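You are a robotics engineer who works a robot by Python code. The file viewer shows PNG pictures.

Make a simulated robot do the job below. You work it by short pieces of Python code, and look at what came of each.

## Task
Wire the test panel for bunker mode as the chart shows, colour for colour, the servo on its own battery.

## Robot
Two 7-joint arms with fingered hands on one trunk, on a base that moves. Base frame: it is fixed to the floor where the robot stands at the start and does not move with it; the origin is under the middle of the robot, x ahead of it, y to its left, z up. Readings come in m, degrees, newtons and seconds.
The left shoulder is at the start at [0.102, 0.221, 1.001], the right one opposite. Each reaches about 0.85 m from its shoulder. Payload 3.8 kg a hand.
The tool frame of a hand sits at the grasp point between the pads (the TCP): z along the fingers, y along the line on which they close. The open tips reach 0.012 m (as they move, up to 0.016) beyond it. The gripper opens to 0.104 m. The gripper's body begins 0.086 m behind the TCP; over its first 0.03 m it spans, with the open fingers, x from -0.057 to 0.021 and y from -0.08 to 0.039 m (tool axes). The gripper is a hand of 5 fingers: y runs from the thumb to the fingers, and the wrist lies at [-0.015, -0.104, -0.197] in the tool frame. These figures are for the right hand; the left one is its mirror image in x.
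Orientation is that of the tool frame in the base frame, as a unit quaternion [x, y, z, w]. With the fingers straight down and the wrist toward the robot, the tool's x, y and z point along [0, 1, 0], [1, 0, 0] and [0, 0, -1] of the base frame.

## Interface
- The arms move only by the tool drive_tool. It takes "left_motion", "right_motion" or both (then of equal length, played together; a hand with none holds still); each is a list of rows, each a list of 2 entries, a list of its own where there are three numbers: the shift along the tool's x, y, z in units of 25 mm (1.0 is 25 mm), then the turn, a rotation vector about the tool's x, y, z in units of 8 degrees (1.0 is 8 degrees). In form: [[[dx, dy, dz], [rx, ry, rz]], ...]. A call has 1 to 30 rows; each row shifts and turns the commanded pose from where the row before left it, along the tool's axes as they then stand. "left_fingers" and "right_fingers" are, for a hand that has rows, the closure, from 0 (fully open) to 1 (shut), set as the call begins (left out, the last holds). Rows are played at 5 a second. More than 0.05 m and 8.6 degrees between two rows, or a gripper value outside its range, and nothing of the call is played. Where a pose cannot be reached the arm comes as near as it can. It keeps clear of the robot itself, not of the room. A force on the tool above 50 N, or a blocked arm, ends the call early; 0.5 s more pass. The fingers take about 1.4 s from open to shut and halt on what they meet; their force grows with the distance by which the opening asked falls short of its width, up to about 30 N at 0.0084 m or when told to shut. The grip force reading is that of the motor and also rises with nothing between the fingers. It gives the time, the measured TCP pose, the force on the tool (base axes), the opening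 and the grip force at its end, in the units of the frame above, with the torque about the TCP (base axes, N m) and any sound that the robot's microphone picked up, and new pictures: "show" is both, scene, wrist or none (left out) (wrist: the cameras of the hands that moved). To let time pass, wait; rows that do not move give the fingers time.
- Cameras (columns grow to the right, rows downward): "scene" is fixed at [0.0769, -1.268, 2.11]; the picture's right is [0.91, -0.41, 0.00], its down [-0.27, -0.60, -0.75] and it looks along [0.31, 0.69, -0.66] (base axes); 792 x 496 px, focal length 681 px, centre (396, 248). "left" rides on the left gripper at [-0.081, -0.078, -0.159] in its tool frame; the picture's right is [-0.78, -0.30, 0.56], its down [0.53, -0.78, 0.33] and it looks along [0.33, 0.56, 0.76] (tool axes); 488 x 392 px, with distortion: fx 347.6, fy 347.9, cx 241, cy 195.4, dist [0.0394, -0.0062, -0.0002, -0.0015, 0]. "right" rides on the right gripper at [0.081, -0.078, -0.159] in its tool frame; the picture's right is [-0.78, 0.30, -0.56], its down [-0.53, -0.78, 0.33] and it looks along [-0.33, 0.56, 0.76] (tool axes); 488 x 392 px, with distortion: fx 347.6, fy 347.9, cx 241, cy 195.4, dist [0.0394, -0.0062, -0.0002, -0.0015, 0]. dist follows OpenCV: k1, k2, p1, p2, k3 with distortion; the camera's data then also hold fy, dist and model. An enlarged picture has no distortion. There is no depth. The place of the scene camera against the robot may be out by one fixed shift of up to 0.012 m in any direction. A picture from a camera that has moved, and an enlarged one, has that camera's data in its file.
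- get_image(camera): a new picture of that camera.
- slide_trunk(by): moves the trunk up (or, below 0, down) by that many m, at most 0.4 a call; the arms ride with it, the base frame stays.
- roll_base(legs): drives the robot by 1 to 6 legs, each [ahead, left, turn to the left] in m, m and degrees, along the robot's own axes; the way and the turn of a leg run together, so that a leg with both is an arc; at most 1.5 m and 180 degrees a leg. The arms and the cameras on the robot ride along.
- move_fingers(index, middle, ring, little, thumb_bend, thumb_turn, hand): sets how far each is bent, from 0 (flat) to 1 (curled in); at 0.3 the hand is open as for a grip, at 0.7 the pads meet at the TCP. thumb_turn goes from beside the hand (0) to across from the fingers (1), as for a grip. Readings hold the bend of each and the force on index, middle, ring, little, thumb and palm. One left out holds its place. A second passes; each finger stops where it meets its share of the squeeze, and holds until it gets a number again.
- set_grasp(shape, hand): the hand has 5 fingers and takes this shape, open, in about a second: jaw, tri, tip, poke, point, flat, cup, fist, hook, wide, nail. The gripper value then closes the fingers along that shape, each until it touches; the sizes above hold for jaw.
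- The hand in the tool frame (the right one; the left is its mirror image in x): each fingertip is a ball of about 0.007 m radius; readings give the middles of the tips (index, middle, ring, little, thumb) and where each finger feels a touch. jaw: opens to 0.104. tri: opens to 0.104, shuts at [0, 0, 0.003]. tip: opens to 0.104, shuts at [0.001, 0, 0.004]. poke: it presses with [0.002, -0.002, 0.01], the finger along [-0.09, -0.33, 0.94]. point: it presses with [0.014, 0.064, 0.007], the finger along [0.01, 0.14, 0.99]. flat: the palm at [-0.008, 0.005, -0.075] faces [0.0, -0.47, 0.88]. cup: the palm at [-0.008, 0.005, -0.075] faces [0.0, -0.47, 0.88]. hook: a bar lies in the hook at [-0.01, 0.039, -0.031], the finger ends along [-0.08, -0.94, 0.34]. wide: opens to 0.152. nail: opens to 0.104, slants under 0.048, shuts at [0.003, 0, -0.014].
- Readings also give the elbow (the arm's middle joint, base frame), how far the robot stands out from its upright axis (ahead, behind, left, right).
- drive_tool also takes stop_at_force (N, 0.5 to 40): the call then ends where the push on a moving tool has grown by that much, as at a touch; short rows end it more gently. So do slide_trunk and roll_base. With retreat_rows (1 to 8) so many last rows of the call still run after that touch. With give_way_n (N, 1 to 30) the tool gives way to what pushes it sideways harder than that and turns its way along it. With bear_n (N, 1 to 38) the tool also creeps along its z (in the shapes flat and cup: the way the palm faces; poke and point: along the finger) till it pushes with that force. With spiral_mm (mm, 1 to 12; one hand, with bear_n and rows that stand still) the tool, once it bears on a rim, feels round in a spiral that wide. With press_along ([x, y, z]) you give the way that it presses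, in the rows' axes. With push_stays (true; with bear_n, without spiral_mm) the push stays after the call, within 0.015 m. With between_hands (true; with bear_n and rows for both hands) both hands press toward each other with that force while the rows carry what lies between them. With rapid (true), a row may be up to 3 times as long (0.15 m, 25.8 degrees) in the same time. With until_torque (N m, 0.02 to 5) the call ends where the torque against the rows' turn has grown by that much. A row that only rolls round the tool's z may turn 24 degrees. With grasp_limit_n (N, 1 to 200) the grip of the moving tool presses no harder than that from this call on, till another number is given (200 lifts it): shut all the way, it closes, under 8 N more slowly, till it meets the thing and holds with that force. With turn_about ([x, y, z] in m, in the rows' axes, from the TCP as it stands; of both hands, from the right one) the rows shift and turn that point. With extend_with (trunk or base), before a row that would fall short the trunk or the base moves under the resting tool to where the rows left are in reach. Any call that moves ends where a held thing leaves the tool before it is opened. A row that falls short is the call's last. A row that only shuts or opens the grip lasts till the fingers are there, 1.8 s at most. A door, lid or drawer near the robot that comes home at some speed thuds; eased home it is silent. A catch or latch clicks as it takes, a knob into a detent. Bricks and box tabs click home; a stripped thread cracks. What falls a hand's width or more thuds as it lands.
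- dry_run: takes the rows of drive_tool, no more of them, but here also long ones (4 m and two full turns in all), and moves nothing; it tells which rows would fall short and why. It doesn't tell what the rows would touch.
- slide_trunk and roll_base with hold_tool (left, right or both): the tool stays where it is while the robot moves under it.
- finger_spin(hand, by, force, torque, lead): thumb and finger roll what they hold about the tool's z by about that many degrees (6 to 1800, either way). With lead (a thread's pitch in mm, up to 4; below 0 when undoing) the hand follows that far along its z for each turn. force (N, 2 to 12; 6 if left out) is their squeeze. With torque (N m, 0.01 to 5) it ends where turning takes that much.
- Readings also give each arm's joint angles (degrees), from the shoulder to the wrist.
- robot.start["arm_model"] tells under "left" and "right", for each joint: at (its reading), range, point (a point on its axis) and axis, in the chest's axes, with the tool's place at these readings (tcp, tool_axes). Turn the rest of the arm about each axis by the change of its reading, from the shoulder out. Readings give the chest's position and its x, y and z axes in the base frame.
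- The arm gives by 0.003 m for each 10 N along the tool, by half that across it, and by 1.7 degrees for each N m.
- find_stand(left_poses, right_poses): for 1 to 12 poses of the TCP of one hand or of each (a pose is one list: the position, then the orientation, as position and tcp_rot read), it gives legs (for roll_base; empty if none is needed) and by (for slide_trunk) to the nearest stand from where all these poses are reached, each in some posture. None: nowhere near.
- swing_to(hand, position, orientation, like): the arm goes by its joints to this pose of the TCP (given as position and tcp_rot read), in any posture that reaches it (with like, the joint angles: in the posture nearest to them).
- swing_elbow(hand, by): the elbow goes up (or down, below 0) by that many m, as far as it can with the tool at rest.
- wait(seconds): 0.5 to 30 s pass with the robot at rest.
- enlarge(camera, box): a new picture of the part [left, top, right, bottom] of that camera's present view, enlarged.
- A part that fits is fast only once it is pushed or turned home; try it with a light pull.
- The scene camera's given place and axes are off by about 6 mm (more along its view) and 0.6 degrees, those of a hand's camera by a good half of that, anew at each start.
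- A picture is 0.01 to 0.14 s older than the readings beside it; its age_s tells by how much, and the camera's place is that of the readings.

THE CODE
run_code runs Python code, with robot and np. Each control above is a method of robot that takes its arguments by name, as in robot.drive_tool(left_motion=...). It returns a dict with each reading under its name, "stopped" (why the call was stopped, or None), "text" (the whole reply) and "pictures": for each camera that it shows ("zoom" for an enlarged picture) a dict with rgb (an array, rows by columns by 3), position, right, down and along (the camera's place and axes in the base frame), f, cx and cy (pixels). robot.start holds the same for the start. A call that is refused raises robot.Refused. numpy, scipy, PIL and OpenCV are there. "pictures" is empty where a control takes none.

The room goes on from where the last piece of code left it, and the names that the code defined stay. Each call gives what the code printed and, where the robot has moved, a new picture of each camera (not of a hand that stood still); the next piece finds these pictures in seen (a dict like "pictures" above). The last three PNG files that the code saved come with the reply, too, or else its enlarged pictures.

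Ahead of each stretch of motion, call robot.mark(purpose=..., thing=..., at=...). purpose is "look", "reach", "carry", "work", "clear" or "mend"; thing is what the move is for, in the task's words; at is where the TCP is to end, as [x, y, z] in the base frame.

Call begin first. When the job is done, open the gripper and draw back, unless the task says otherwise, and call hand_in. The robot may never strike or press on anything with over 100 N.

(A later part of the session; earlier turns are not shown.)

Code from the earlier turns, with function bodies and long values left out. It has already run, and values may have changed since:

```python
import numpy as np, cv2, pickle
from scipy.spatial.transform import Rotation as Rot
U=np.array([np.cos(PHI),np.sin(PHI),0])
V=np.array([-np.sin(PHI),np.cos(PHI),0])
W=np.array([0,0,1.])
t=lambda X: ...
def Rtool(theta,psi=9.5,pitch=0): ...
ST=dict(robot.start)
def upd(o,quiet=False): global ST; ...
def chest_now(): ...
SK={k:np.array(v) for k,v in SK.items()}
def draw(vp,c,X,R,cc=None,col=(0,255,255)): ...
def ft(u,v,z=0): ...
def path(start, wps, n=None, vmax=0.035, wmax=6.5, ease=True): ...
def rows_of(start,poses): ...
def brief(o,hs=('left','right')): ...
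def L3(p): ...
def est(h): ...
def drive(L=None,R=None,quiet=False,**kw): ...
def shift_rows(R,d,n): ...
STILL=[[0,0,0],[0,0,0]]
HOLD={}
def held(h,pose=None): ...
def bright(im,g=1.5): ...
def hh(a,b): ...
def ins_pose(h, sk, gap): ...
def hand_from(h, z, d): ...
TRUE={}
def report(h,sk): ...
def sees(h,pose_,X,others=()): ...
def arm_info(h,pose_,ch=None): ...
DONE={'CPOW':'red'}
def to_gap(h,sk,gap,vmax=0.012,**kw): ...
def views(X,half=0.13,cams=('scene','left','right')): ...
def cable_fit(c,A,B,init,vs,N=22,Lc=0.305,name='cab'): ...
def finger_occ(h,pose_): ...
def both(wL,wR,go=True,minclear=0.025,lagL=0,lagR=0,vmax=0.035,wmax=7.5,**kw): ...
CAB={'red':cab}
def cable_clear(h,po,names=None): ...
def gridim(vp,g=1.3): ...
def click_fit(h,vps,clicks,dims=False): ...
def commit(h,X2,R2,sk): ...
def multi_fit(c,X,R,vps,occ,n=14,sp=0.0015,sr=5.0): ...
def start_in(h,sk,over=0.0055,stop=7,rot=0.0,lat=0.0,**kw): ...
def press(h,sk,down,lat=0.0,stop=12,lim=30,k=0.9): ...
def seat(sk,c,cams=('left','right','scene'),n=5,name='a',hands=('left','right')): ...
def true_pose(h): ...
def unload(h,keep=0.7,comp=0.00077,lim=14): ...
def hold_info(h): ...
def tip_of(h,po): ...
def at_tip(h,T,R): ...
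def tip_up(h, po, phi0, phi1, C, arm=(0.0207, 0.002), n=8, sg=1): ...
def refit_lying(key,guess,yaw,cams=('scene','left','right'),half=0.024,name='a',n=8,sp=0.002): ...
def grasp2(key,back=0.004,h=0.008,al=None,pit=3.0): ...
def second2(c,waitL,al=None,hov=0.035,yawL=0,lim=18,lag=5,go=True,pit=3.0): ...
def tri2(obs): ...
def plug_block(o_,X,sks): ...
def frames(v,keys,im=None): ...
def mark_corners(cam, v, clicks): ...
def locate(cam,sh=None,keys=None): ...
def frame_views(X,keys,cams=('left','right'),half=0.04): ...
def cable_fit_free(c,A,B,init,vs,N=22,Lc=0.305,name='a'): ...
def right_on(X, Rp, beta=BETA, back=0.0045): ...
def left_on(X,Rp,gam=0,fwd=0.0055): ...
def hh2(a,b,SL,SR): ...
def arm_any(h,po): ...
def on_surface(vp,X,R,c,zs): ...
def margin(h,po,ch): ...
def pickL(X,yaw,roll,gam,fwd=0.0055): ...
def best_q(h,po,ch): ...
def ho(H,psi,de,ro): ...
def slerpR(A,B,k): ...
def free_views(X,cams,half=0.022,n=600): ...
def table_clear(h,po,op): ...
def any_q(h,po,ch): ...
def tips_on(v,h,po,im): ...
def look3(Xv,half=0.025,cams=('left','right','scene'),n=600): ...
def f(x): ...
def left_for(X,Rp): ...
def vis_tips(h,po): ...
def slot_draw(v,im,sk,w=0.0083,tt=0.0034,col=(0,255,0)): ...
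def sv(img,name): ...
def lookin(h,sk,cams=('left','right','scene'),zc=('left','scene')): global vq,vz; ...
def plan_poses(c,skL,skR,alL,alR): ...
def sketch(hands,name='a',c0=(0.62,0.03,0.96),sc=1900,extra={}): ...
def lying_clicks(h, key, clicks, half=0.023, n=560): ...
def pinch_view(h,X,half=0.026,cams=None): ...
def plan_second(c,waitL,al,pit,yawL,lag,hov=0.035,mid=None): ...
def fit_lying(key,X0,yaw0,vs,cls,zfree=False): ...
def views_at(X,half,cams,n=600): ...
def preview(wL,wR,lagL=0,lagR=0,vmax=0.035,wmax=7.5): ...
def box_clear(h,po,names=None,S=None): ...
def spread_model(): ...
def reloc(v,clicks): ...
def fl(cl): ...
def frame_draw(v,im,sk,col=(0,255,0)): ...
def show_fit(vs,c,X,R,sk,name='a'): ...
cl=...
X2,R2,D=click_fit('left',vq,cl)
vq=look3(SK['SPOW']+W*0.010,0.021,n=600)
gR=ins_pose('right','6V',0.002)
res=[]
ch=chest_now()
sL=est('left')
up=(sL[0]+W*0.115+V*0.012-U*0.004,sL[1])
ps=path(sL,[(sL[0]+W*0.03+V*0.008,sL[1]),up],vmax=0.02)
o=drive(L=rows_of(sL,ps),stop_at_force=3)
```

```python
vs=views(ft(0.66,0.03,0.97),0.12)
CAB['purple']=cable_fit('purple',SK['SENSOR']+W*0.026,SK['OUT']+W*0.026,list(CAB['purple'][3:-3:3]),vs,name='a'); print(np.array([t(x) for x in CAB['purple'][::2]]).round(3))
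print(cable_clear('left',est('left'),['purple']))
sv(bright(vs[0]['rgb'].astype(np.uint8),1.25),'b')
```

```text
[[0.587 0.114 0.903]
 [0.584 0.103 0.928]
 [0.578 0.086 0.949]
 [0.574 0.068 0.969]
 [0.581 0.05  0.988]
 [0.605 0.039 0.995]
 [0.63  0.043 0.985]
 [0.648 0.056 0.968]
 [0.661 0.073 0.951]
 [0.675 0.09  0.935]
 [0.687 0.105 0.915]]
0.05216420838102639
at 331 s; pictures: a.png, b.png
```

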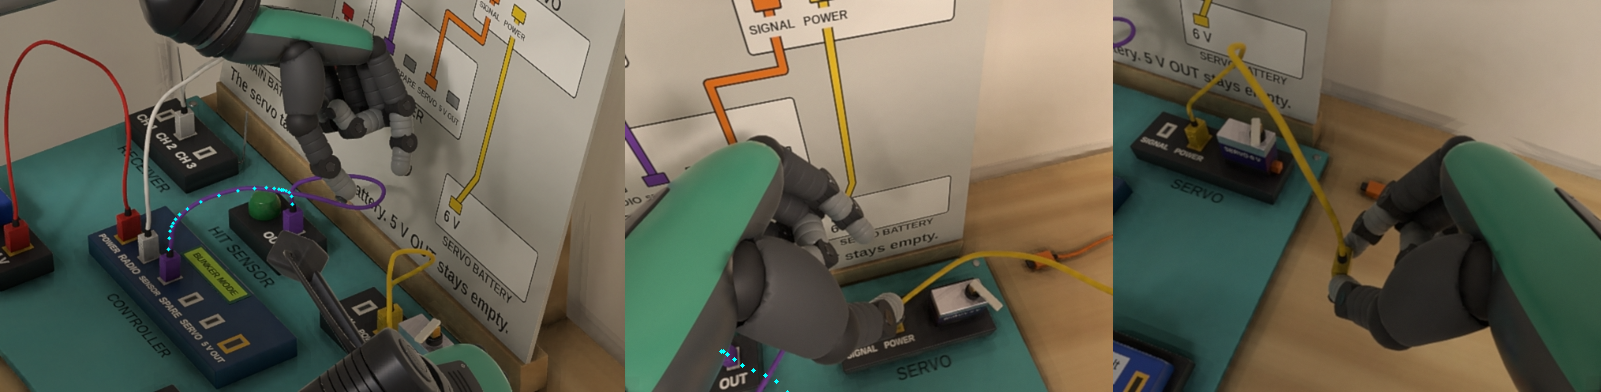

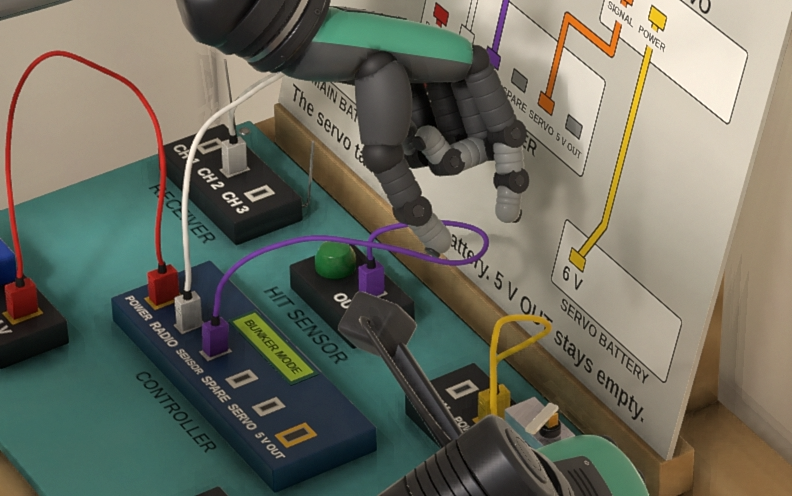

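```python
CAB['purple']=np.array([ft(*x) for x in [(0.587,0.114,0.903),(0.596,0.109,0.929),(0.607,0.095,0.95),(0.619,0.075,0.965),(0.634,0.053,0.972),(0.654,0.034,0.97),(0.68,0.026,0.965),(0.701,0.041,0.96),(0.705,0.067,0.95),(0.699,0.091,0.937),(0.692,0.108,0.917),(0.691,0.11,0.903)]])
sL=est('left'); restL=(ft(0.55,0.075,1.02),Rtool(40,-10)); gR=ins_pose('right','6V',0.007); RRi=gR[1]
wL=[(ft(0.64,0.02,1.03),slerpR(sL[1],restL[1],0.25)),restL]
wR=[(ft(0.54,-0.085,0.94),RRi),(gR[0]+ft(0.003,-0.012,0.022),RRi),gR]
A_,B_=preview(wL,wR,lagR=3,vmax=0.025)
robot.mark(purpose='carry',thing='yellow lead, far plug to servo battery 6 V',at=L3(gR[0]))
o=both(wL,wR,lagR=3,vmax=0.025)
if o:
    SKIP={'6V'}
    vq=look3(SK['6V']+W*0.012,0.024,n=600)
    TRUE['right']=hand_from('right',vq[1]['z'],vq[1]['d']); report('right','6V'); c,X,R=held('right',TRUE['right'])
    sv(np.vstack([np.hstack([gridim(v) for v in vq]),np.hstack([frame_draw(v,bright(draw(v,c,X,R),1.2),'6V') for v in vq])]),'a')
```

```text
clear [0.181, 0.184, 0.188, 0.191, 0.188, 0.179, 0.167, 0.156, 0.145, 0.133, 0.121, 0.109, 0.101, 0.101, 0.101]
apart [0.212, 0.214, 0.217, 0.218, 0.214, 0.206, 0.195, 0.184, 0.174, 0.164, 0.154, 0.145, 0.142, 0.147, 0.149]
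L cab [0.047, 0.046, 0.046, 0.047, 0.05, 0.051, 0.049, 0.048, 0.048, 0.051, 0.053, 0.05, 0.048, 0.048, 0.048]
R cab [0.218, 0.218, 0.218, 0.215, 0.206, 0.192, 0.178, 0.165, 0.152, 0.14, 0.13, 0.121, 0.115, 0.115, 0.115]
L box [0.086, 0.09, 0.097, 0.105, 0.114, 0.122, 0.127, 0.134, 0.137, 0.136, 0.135, 0.134, 0.133, 0.132, 0.132]
R box [0.073, 0.073, 0.073, 0.072, 0.072, 0.066, 0.049, 0.036, 0.028, 0.022, 0.016, 0.013, 0.019, 0.011, 0.007]
15 rows; hands clear 0.101; apart 0.142..0.218; chart 0.057 0.148; every row is in reach
t 334.1 stopped None
  left p [0.5305, 0.1644, 1.0179] F [0.0, 0.1, 0.0] T [0.01, -0.01, 0.0] w 0.0292 gf 0.0 ff [0.0, 0.0, 0.0, 0.0, 0.0, 0.0]
     q [21.6, 73.4, -19.4, 86.0, 122.8, -65.0, -16.0] elbow(t) [0.17 0.22 1.17] tips [-0.0004, 0.0235, 0.0046] [0.0004, -0.0239, 0.0031]
  right p [0.5086, 0.0721, 0.906] F [0.0, -0.1, 0.8] T [-0.01, 0.0, 0.01] w 0.0108 gf 9.7 ff [9.8, 0.0, 0.0, 0.1, 10.0, 0.0]
     q [60.1, -4.4, -89.0, 81.1, 17.1, -63.2, 105.9] elbow(t) [ 0.36 -0.45  1.1 ] tips [0.0015, 0.0117, 0.0053] [0.0, -0.0127, 0.0017]
  extra {'right_touch': [[0.0017, 0.0089, 0.005], None, None, None, [0.0005, -0.0088, 0.003]], "left joints allow a turn about the tool's z of": [70.0, -160.0], "right joints allow a turn about the tool's z of": [40.0, -130.0]}
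left located on ['SERVO', '5V'] shift [ 0.6 -0.9  0.3] turn [-0.06 -0.01  0.03] res [0.6 0.6]
right located on ['SIG', 'SERVO', 'CH3', 'SPARE', '5V'] shift [ 1.2 -1.1 -0.1] turn [ 0.02 -0.02 -0.02] res [0.6 0.3 0.2 0.2 1. ]
tip-socket (u,v,z) mm [0.09 1.02 6.75] axis lean (u,v) deg [ 0.2 -0.1] yaw 0.1 hand vs reading [ 0.8 -1.   0.2]
at 334 s; pictures: scene, right, left, a.png
```

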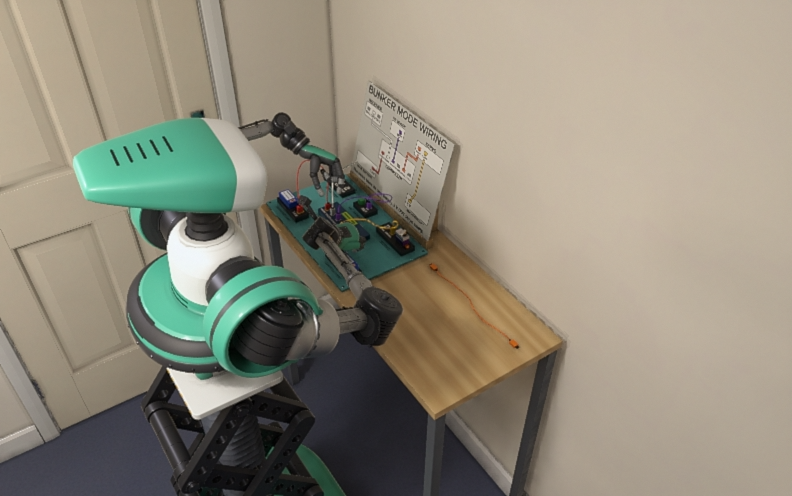

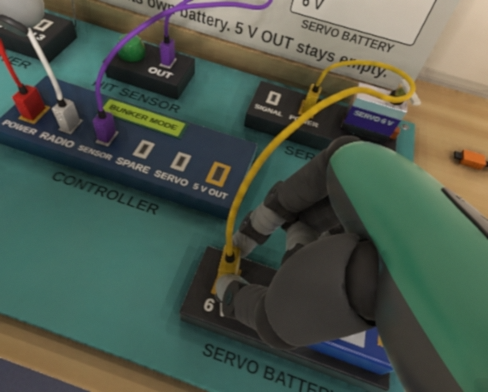

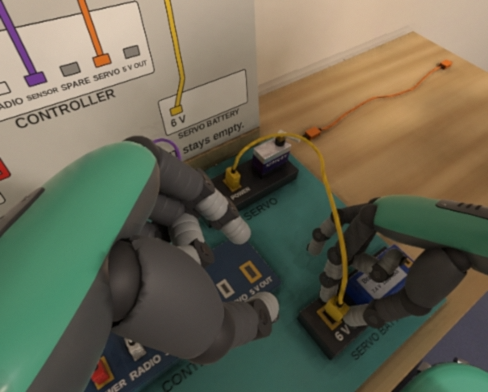

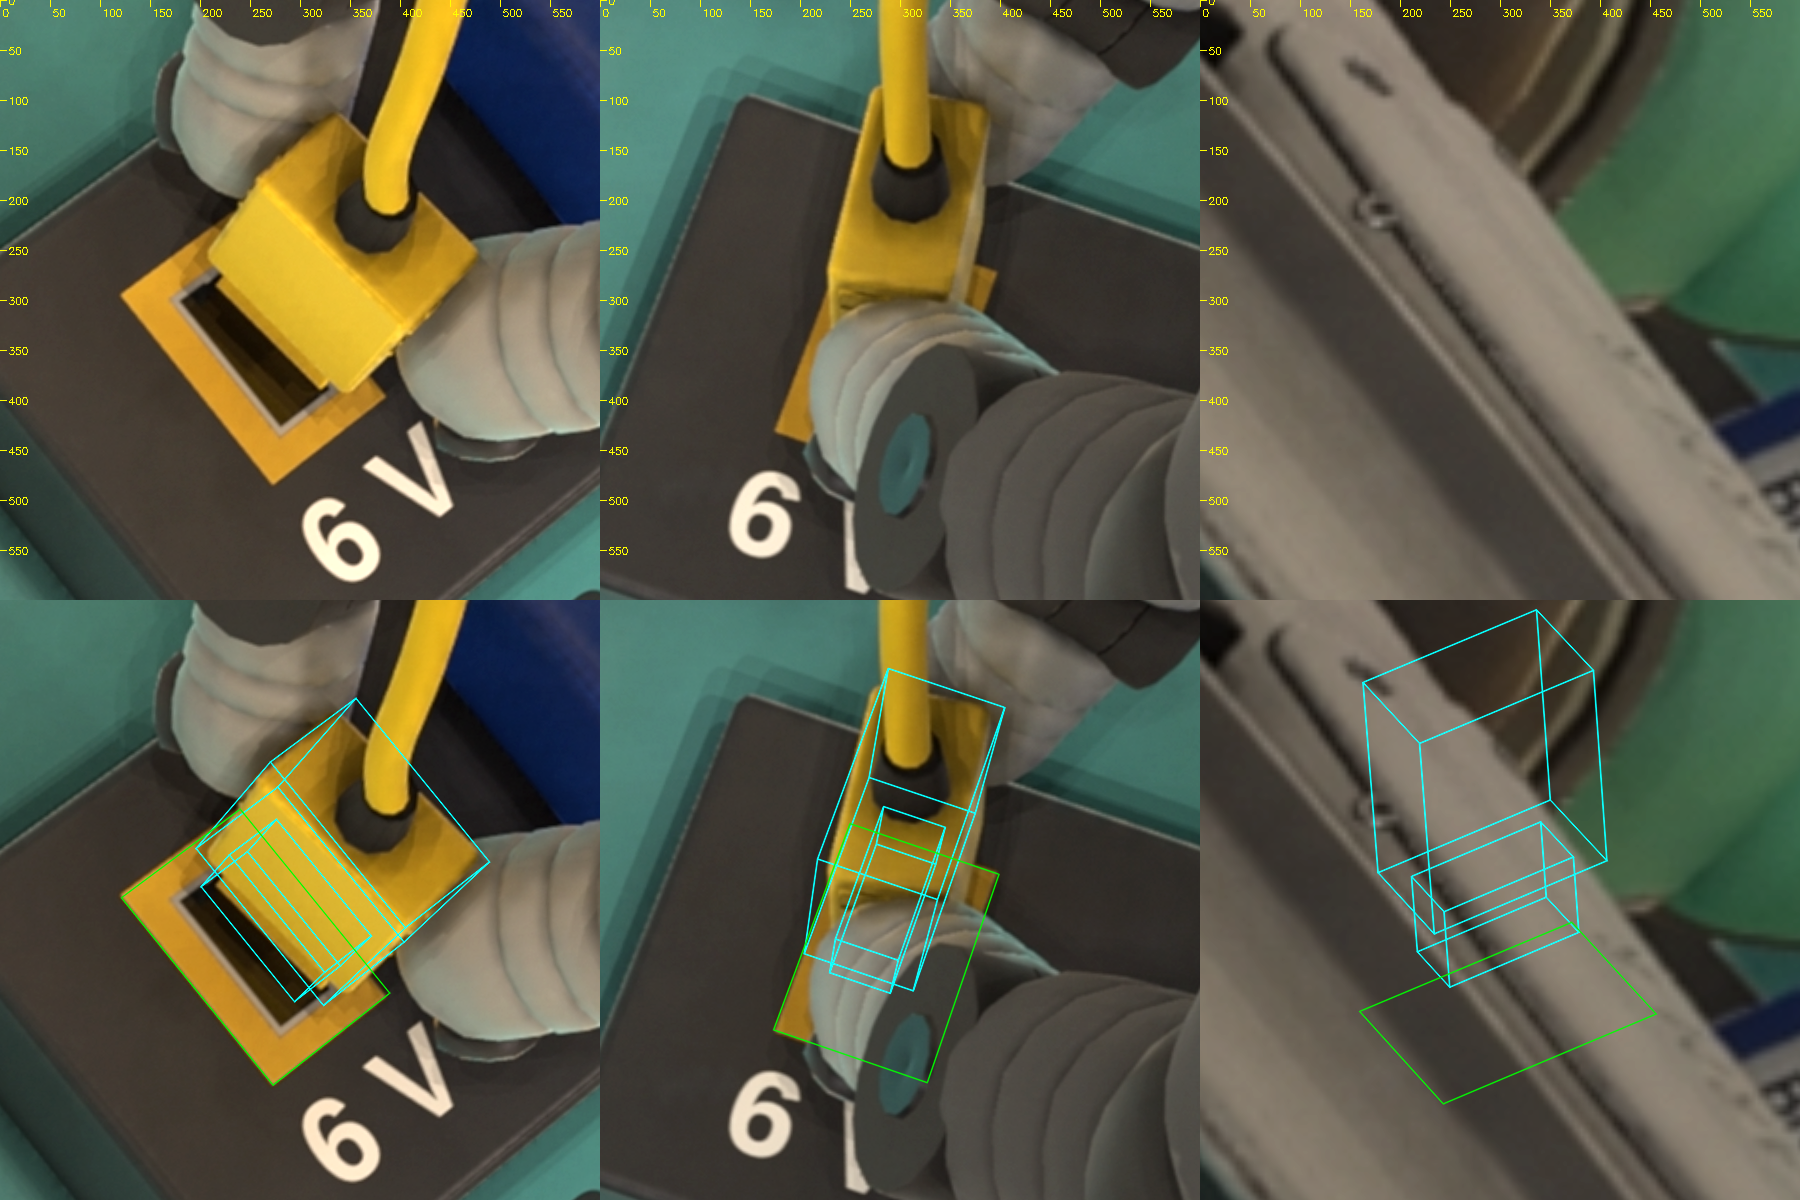

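```python
cl=fl([{'T++':(260,180),'T+-':(337,111),'T--':(481,253),'T-+':(402,324),'B++':(207,254),'B-+':(346,396),'N++':(216,284),'N-+':(322,388)},{'T++':(272,88),'T+-':(391,105),'T-+':(228,272)}])
X2,R2,D=click_fit('right',vq[:2],cl)
X3,R3,ims,e=multi_fit('yellow',X2,R2,vq[:2],finger_occ('right',TRUE['right']),4,0.0003,1.0)
print(t(X3-X2)*1e3,np.degrees(t(Rot.from_matrix(R3@R2.T).as_rotvec())))
commit('right',X3,R3,'6V'); hold_info('right'); commit('right',X2,R2,'6V'); hold_info('right'); print(ST['right_fingertips'])
sv(np.vstack([np.hstack([frame_draw(v,bright(draw(v,'yellow',X2,R2),1.2),'6V') for v in vq[:2]]),np.hstack(ims)]),'a')
```

```text
click rms mm 0.17 
scores [313, 309, 307, 307]
[-0.1015  0.2273  0.5062] [1.0261 0.1581 0.1226]
tip-socket (u,v,z) mm [-0.26 -1.11  5.81] axis lean (u,v) deg [-0.9 -4.8] yaw 5.9 hand vs reading [ 0.8 -1.   0.2]
right axis from tool z -33.6 deg, toward y -1.5; width skew x 3.9 z 4.3; pinch in plug (mm) [-2.8  1.1  3.3]
tip-socket (u,v,z) mm [-0.11 -1.66  5.33] axis lean (u,v) deg [-0.8 -5.8] yaw 5.7 hand vs reading [ 0.8 -1.   0.2]
right axis from tool z -34.6 deg, toward y -1.3; width skew x 3.8 z 4.2; pinch in plug (mm) [-3.2  1.1  3.1]
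[[0.0015, 0.0117, 0.0053], [-0.0082, -0.0021, -0.0588], [-0.0265, 0.0535, 0.0003], [-0.0382, 0.0294, -0.0163], [0.0, -0.0127, 0.0017]]
at 334 s; pictures: a.png
```

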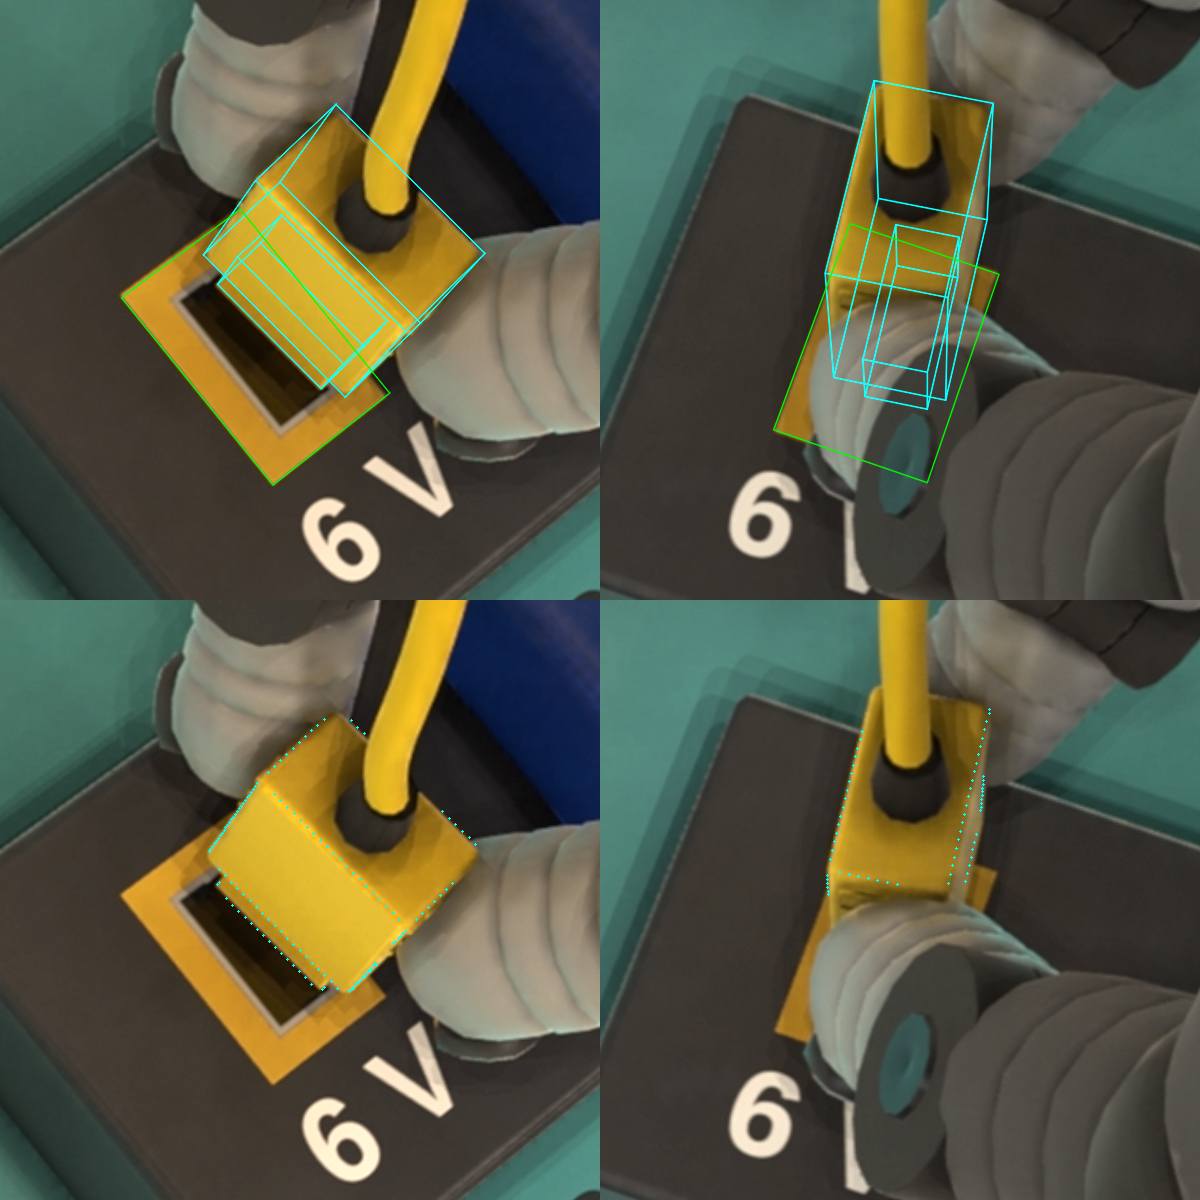

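```python
commit('right',(X2+X3)/2,slerpR(R2,R3,0.5),'6V')
g=ins_pose('right','6V',0.0014); print('box',box_clear('right',g,['batt','ctrl']), arm_info('right',g)[0])
robot.mark(purpose='carry',thing='yellow lead, far plug to servo battery 6 V',at=L3(g[0]))
o=to_gap('right','6V',0.0014,vmax=0.004,quiet=True,grasp_limit_n=18); print(o['stopped'],o['right_ft_force'],o['right_finger forces'],o['right_bend'])
def relook(h,sk,cams=('left','right','scene'),half=0.021):
    global vq
    vq=look3(SK[sk]+W*0.010,half,cams=cams,n=600); v=[x for x in vq if x['cam']==h][0]
    TRUE[h]=hand_from(h,v['z'],v['d']); report(h,sk); c,X,R=held(h,TRUE[h])
    sv(np.vstack([np.hstack([gridim(v) for v in vq]),np.hstack([frame_draw(v,bright(draw(v,c,X,R),1.2),sk) for v in vq])]),'a')
relook('right','6V',('left','right'))
```

```text
tip-socket (u,v,z) mm [-0.18 -1.39  5.57] axis lean (u,v) deg [-0.9 -5.3] yaw 5.8 hand vs reading [ 0.8 -1.   0.2]
box 0.00608110022349518 19.557277437010328
None [0.8, -0.2, -0.8] [9.9, 0.0, 0.1, 0.0, 10.0, 0.0] [0.64, 1.0, 0.3, 0.49, 0.65, 1.0]
left located on ['SERVO', '5V'] shift [ 0.7 -0.9  0.2] turn [-0.06 -0.    0.03] res [0.7 0.7]
right located on ['SIG', 'SERVO', 'CH3', 'SPARE', '5V'] shift [ 0.4 -0.9 -0.9] turn [0.05 0.01 0.15] res [0.1 0.4 0.3 0.2 0.7]
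tip-socket (u,v,z) mm [ 1.45 -0.48  1.55] axis lean (u,v) deg [-0.1 -0. ] yaw -0.2 hand vs reading [ 0.2 -0.9 -0.7]
at 335 s; pictures: scene, right, a.png
```

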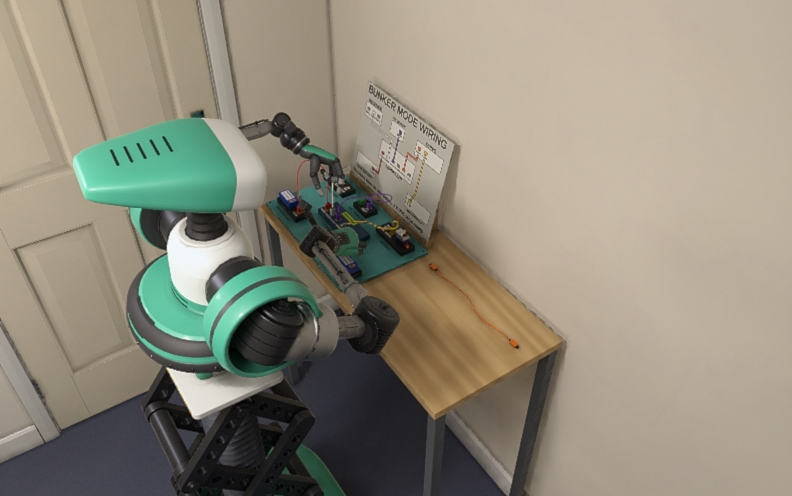

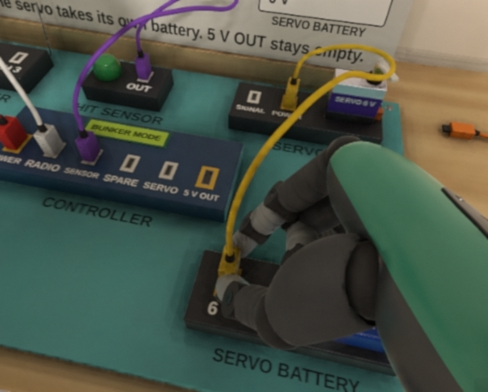

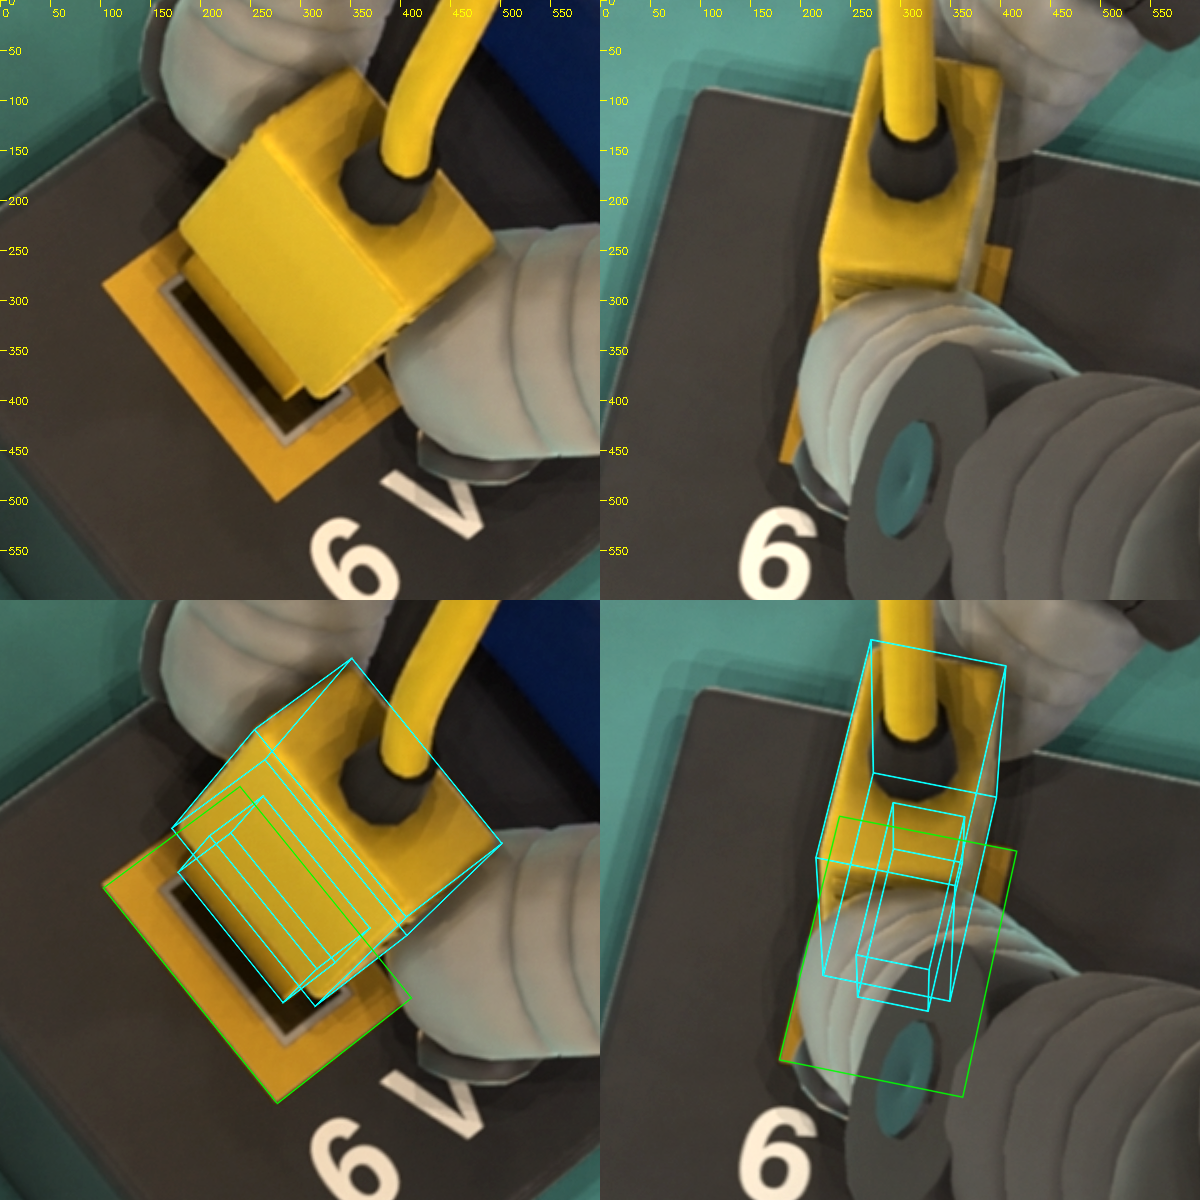

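```python
cl=fl([{'T++':(258,131),'T+-':(352,64),'T--':(497,243),'T-+':(406,322),'B++':(177,228),'B-+':(317,402),'N++':(180,267),'N-+':(286,401)},{'T++':(273,46),'T+-':(402,69),'T-+':(218,258),'T--':(357,278)}])
X2,R2,D=click_fit('right',vq[:2],cl); c,X,R=held('right',TRUE['right']); commit('right',(X2+X)/2,slerpR(R,R2,0.5),'6V')
robot.mark(purpose='work',thing='yellow lead, far plug into servo battery 6 V',at=L3(TRUE['right'][0]-W*0.008))
o=start_in('right','6V',over=0.008,stop=6,lat=0.0)
print(o['right_bend'])
relook('right','6V',('left','right'))
```

```text
click rms mm 0.16 
tip-socket (u,v,z) mm [ 1.48 -0.63  1.52] axis lean (u,v) deg [ 0.  -0.3] yaw -0.1 hand vs reading [ 0.2 -0.9 -0.7]
t 338.2 stopped stopped in row 11 (right hand): the force on the tool changed by as much as was asked; the commanded pose now lies on the row's line, as far along as the tool got
  right p [0.5082, 0.069, 0.8966] F [1.9, -0.3, 1.7] T [0.03, -0.06, -0.03] w 0.0107 gf 9.7 ff [10.9, 0.1, 0.1, 0.0, 9.9, 0.1]
     q [55.6, -3.4, -88.9, 82.4, 7.9, -63.6, 115.2] elbow(t) [ 0.35 -0.45  1.08] tips [0.0015, 0.0117, 0.0053] [0.0, -0.0127, 0.0017]
  extra {'right_touch': [[0.0019, 0.0074, 0.0053], None, None, None, [0.0004, -0.0079, 0.0026]], "right joints allow a turn about the tool's z of": [40.0, -150.0], 'stopped in row 11 (right hand)': "the force on the tool changed by as much as was asked; the commanded pose now lies on the row's line, as far along as the tool got"}
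[0.64, 1.0, 0.3, 0.49, 0.65, 1.0]
left located on ['SERVO', '5V'] shift [ 0.7 -0.9  0.2] turn [-0.06 -0.    0.03] res [0.7 0.8]
right located on ['SIG', 'SERVO', 'CH3', 'SPARE', '5V'] shift [ 0.4 -0.5 -1.1] turn [0.02 0.06 0.03] res [0.4 0.6 0.2 0.3 0.8]
tip-socket (u,v,z) mm [-0.52 -1.41 -3.05] axis lean (u,v) deg [ 0.1 -0.3] yaw -0.1 hand vs reading [ 0.  -0.2 -0.4]
at 338 s; pictures: scene, right, a.png
```

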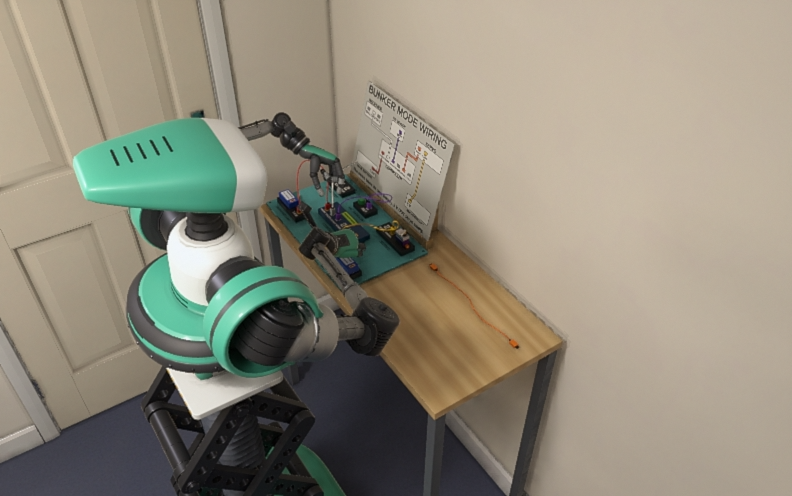

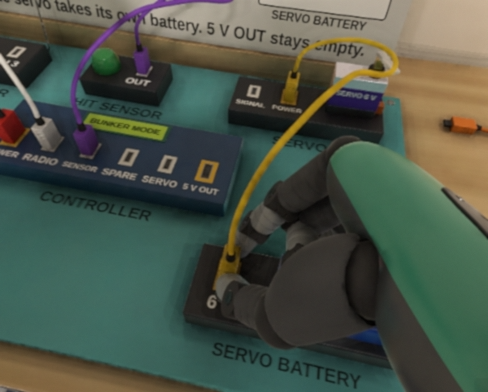

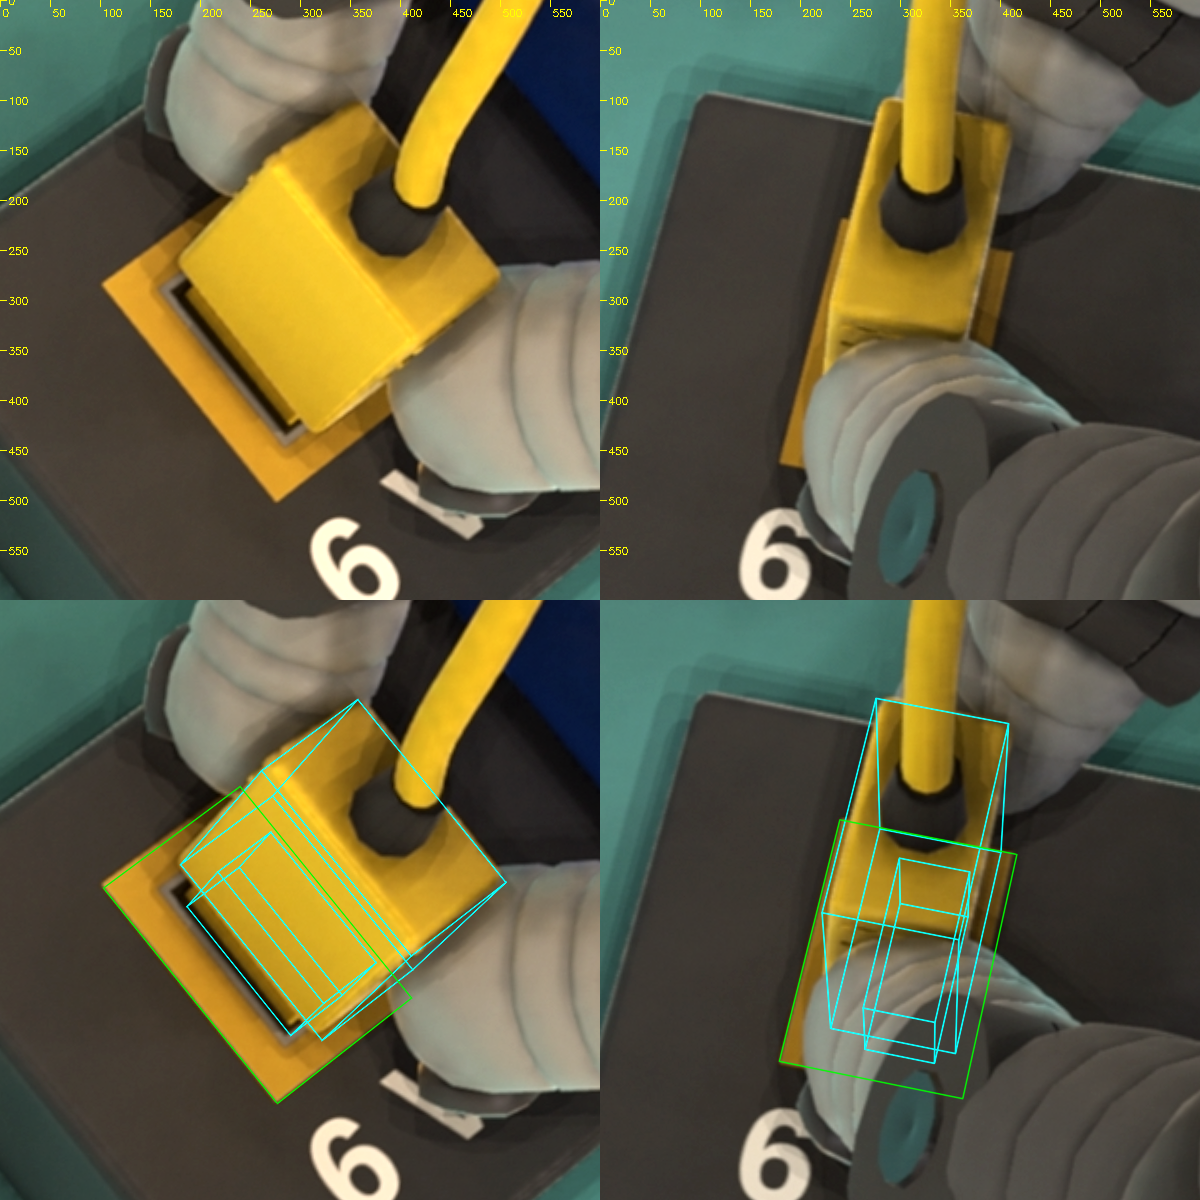

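```python
cl=fl([{'T++':(269,164),'T+-':(360,99),'T--':(501,275),'T-+':(416,347),'B++':(177,260),'B-+':(314,435)},{'T++':(284,97),'T+-':(413,124),'T-+':(230,305),'T--':(372,325)}])
X2,R2,D=click_fit('right',vq[:2],cl); commit('right',X2,R2,'6V'); hold_info('right')
fix=R2[:,0]*0.0205*0.9; fix[2]=0; print(t(fix)*1e3)
o=drive(R=shift_rows(TRUE['right'][1],fix-W*0.001,2),grasp_limit_n=22,quiet=True); print(o['right_ft_force'],o['right_finger forces'])
o=upd(robot.move_fingers(hand='right',index=0.85,thumb_bend=0.85),True); brief(o,['right']); print(o['right_bend'])
relook('right','6V',('left','right'))
```

```text
click rms mm 0.23 
tip-socket (u,v,z) mm [ 0.02 -0.46 -2.76] axis lean (u,v) deg [0.6 2.4] yaw -0.0 hand vs reading [ 0.  -0.2 -0.4]
right axis from tool z -31.6 deg, toward y -1.0; width skew x 4.3 z 3.8; pinch in plug (mm) [-2.9  0.8  3.1]
[0.1875 0.7829 0.    ]
[1.8, 0.2, 4.4] [11.0, 0.1, 0.0, 0.1, 10.0, 0.0]
t 339.9 stopped None
  right p [0.5054, 0.0703, 0.8966] F [-2.9, -1.8, 1.6] T [-0.02, 0.02, -0.02] w 0.0107 gf 10.4 ff [9.3, 0.0, 0.1, 0.0, 12.2, 0.0]
     q [55.4, -3.7, -89.0, 82.2, 7.9, -63.6, 115.2] elbow(t) [ 0.35 -0.46  1.08] tips [0.0052, 0.0161, 0.0049] [0.0015, -0.0109, 0.0025]
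  extra {'left_mean force': [0.21, -0.11, -0.07], 'right_mean force': [-1.28, -1.92, 2.56], 'right_touch': [[0.0048, 0.0111, 0.0054], None, None, None, [0.0012, -0.0039, 0.0038]]}
[0.62, 1.0, 0.3, 0.37, 0.68, 1.0]
left located on ['SERVO', '5V'] shift [ 0.2 -0.8 -0.2] turn [-0.02 -0.01  0.02] res [0.7 0.6]
right located on ['SIG', 'SERVO', 'CH3', 'SPARE', '5V'] shift [ 1.  -0.3  0.5] turn [ 0.   -0.06  0.02] res [0.3 0.3 0.1 0.2 0.7]
tip-socket (u,v,z) mm [-2.12  1.01 -3.63] axis lean (u,v) deg [0.5 2.5] yaw 0.0 hand vs reading [ 0.7 -0.4  0.5]
at 340 s; pictures: scene, a.png
```

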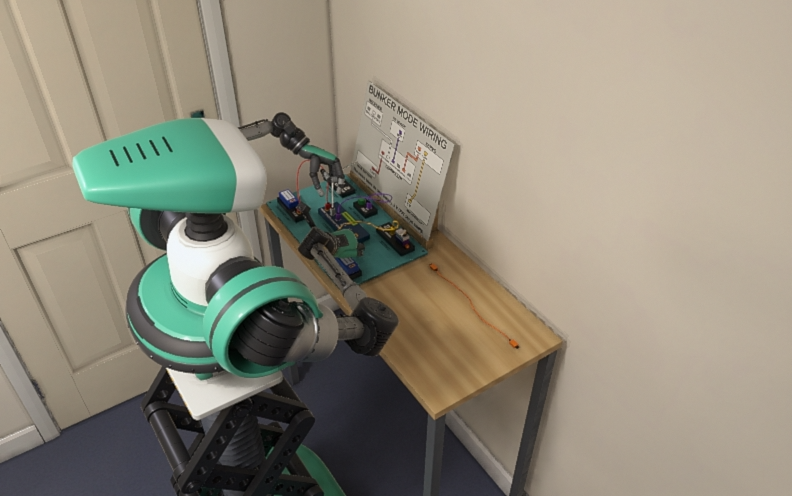

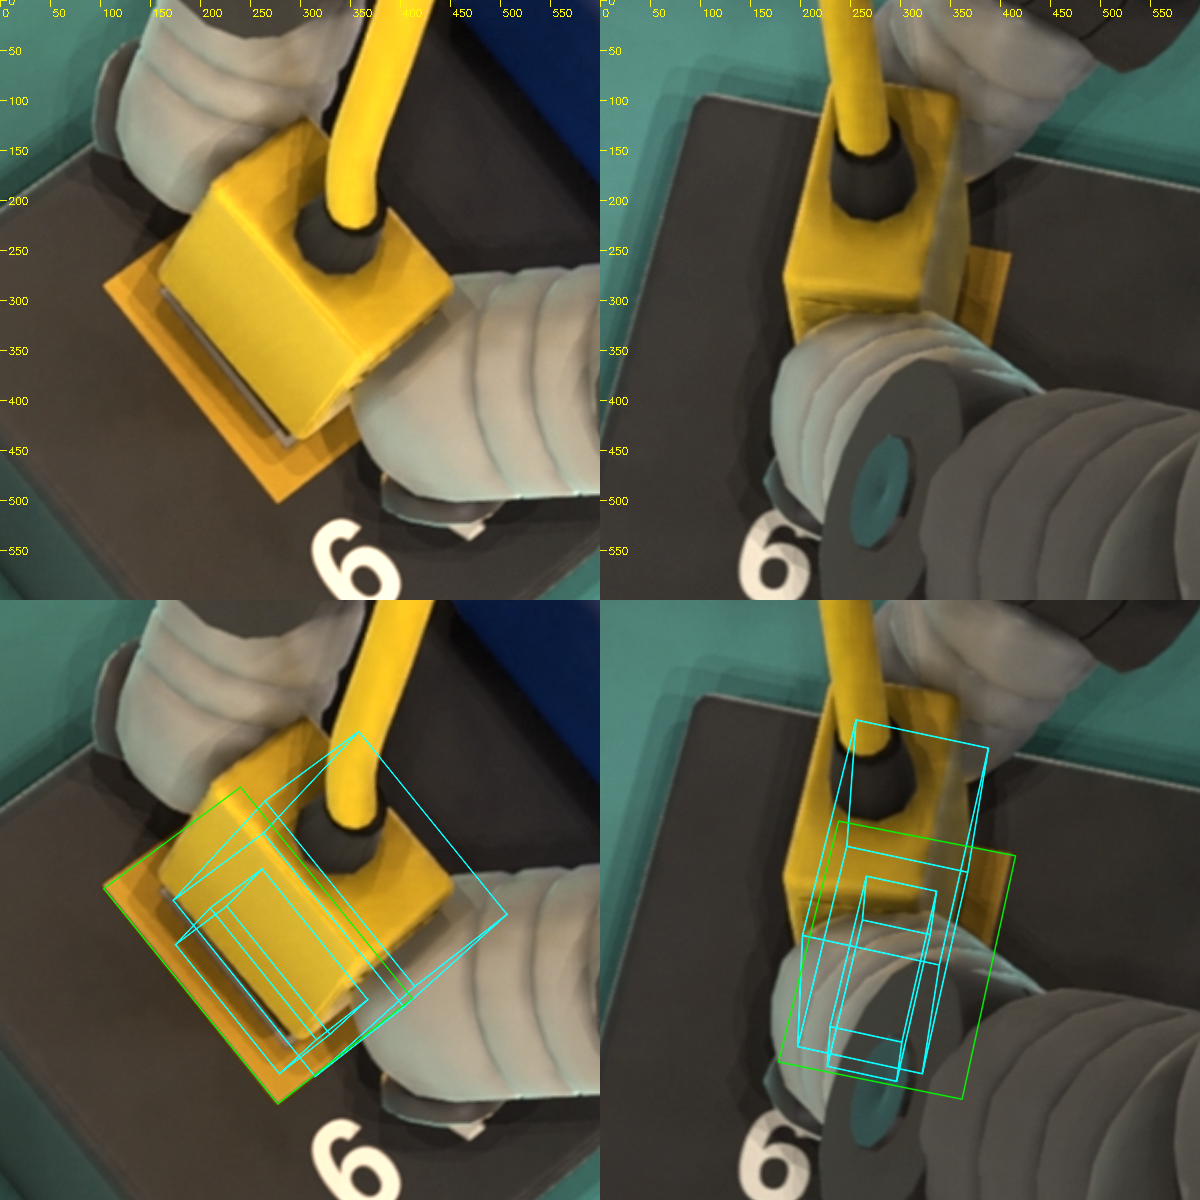

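```python
cl=fl([{'T++':(212,185),'T+-':(305,115),'T--':(456,285),'T-+':(362,362),'B++':(158,272),'B-+':(301,441)},{'T++':(233,83),'T+-':(359,97),'T-+':(184,275),'T--':(323,298)}])
X2,R2,D=click_fit('right',vq[:2],cl); commit('right',X2,R2,'6V'); hold_info('right')
for i in (0,4): print('tip in plug',(HOLD['right']['R'].T@(np.array(ST['right_fingertips'][i])-HOLD['right']['p'])*1e3).round(1))
show_fit(vq[:2],'yellow',X2,R2,'6V')
```

```text
click rms mm 0.19 
tip-socket (u,v,z) mm [-0.05 -0.47 -2.99] axis lean (u,v) deg [-2.2 -5.2] yaw 0.9 hand vs reading [ 0.7 -0.4  0.5]
right axis from tool z -39.5 deg, toward y -2.9; width skew x 3.5 z 6.6; pinch in plug (mm) [-1.7 -2.3  4.3]
tip in plug [-4.9 15.1  1.5]
tip in plug [ -3.  -12.2   2.6]
at 340 s; pictures: a.png
```

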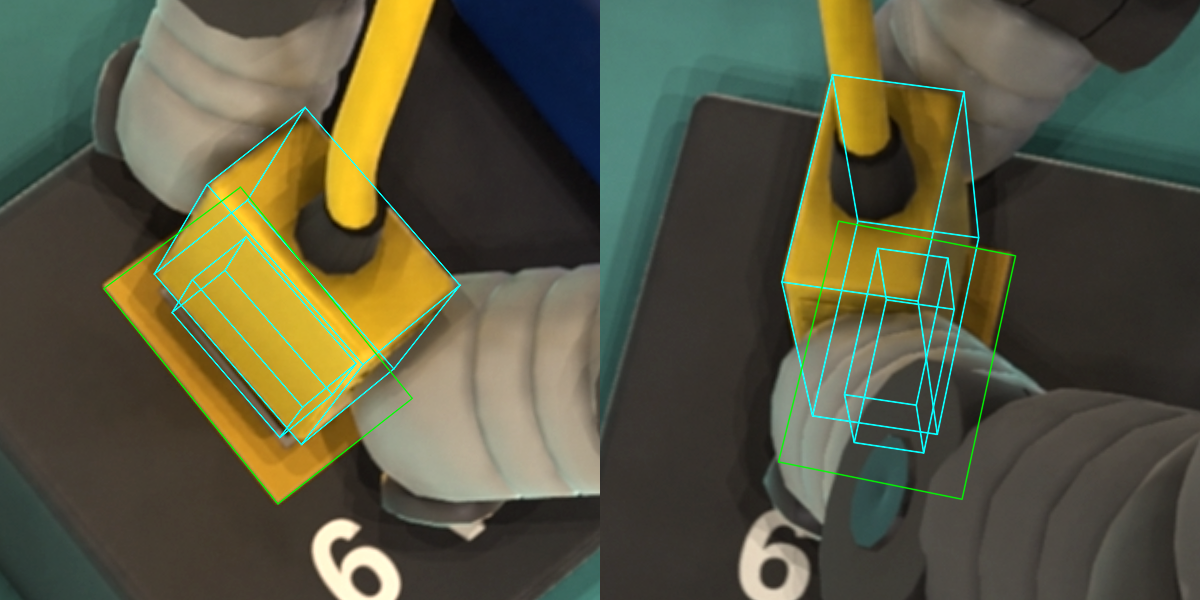

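```python
robot.mark(purpose='work',thing='yellow lead, far plug into servo battery 6 V',at=L3(TRUE['right'][0]-W*0.008))
fix=R2[:,0]*0.0205*0.9; fix[2]=0; fix=fix-U*0.0005
o=drive(R=shift_rows(TRUE['right'][1],fix,2),grasp_limit_n=30,quiet=True); print(o['right_ft_force'],o['right_finger forces'],o['right_bend'])
o=upd(robot.move_fingers(hand='right',index=0.85,thumb_bend=float(o['right_bend'][4])+0.005),True); brief(o,['right']); print(o['right_bend'])
relook('right','6V',('left','right'))
```

```text
[-2.5, -1.9, 0.2] [8.0, 0.0, 0.1, 0.0, 10.6, 0.0] [0.61, 1.0, 0.3, 0.31, 0.68, 1.0]
t 342.0 stopped None
  right p [0.5051, 0.0683, 0.8963] F [-2.3, 0.4, 0.5] T [-0.01, 0.02, -0.05] w 0.0112 gf 8.4 ff [7.9, 0.0, 0.1, 0.0, 9.1, 0.0]
     q [55.3, -3.4, -88.9, 82.6, 7.7, -63.8, 115.3] elbow(t) [ 0.34 -0.45  1.08] tips [0.0069, 0.0071, 0.0016] [-0.0027, -0.0169, 0.0041]
  extra {'left_mean force': [-0.17, 0.02, 0.19], 'right_mean force': [-1.22, 0.0, 0.03], 'right_touch': [[0.0066, 0.0033, 0.003], None, None, None, [-0.0012, -0.0121, 0.0032]]}
[0.71, 1.0, 0.3, 0.33, 0.67, 1.0]
left located on ['SERVO', '5V'] shift [ 0.1 -0.8 -0.2] turn [-0.02 -0.01  0.03] res [0.7 0.6]
right located on ['SIG', 'SERVO', 'CH3', 'SPARE', '5V'] shift [ 0.2 -0.8 -1.3] turn [-0.    0.    0.03] res [0.3 0.6 0.2 0.5 0.7]
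tip-socket (u,v,z) mm [ 0.04 -1.89 -2.57] axis lean (u,v) deg [-2.2 -5.2] yaw 0.8 hand vs reading [ 0.3 -0.5 -0.5]
at 342 s; pictures: scene, a.png
```

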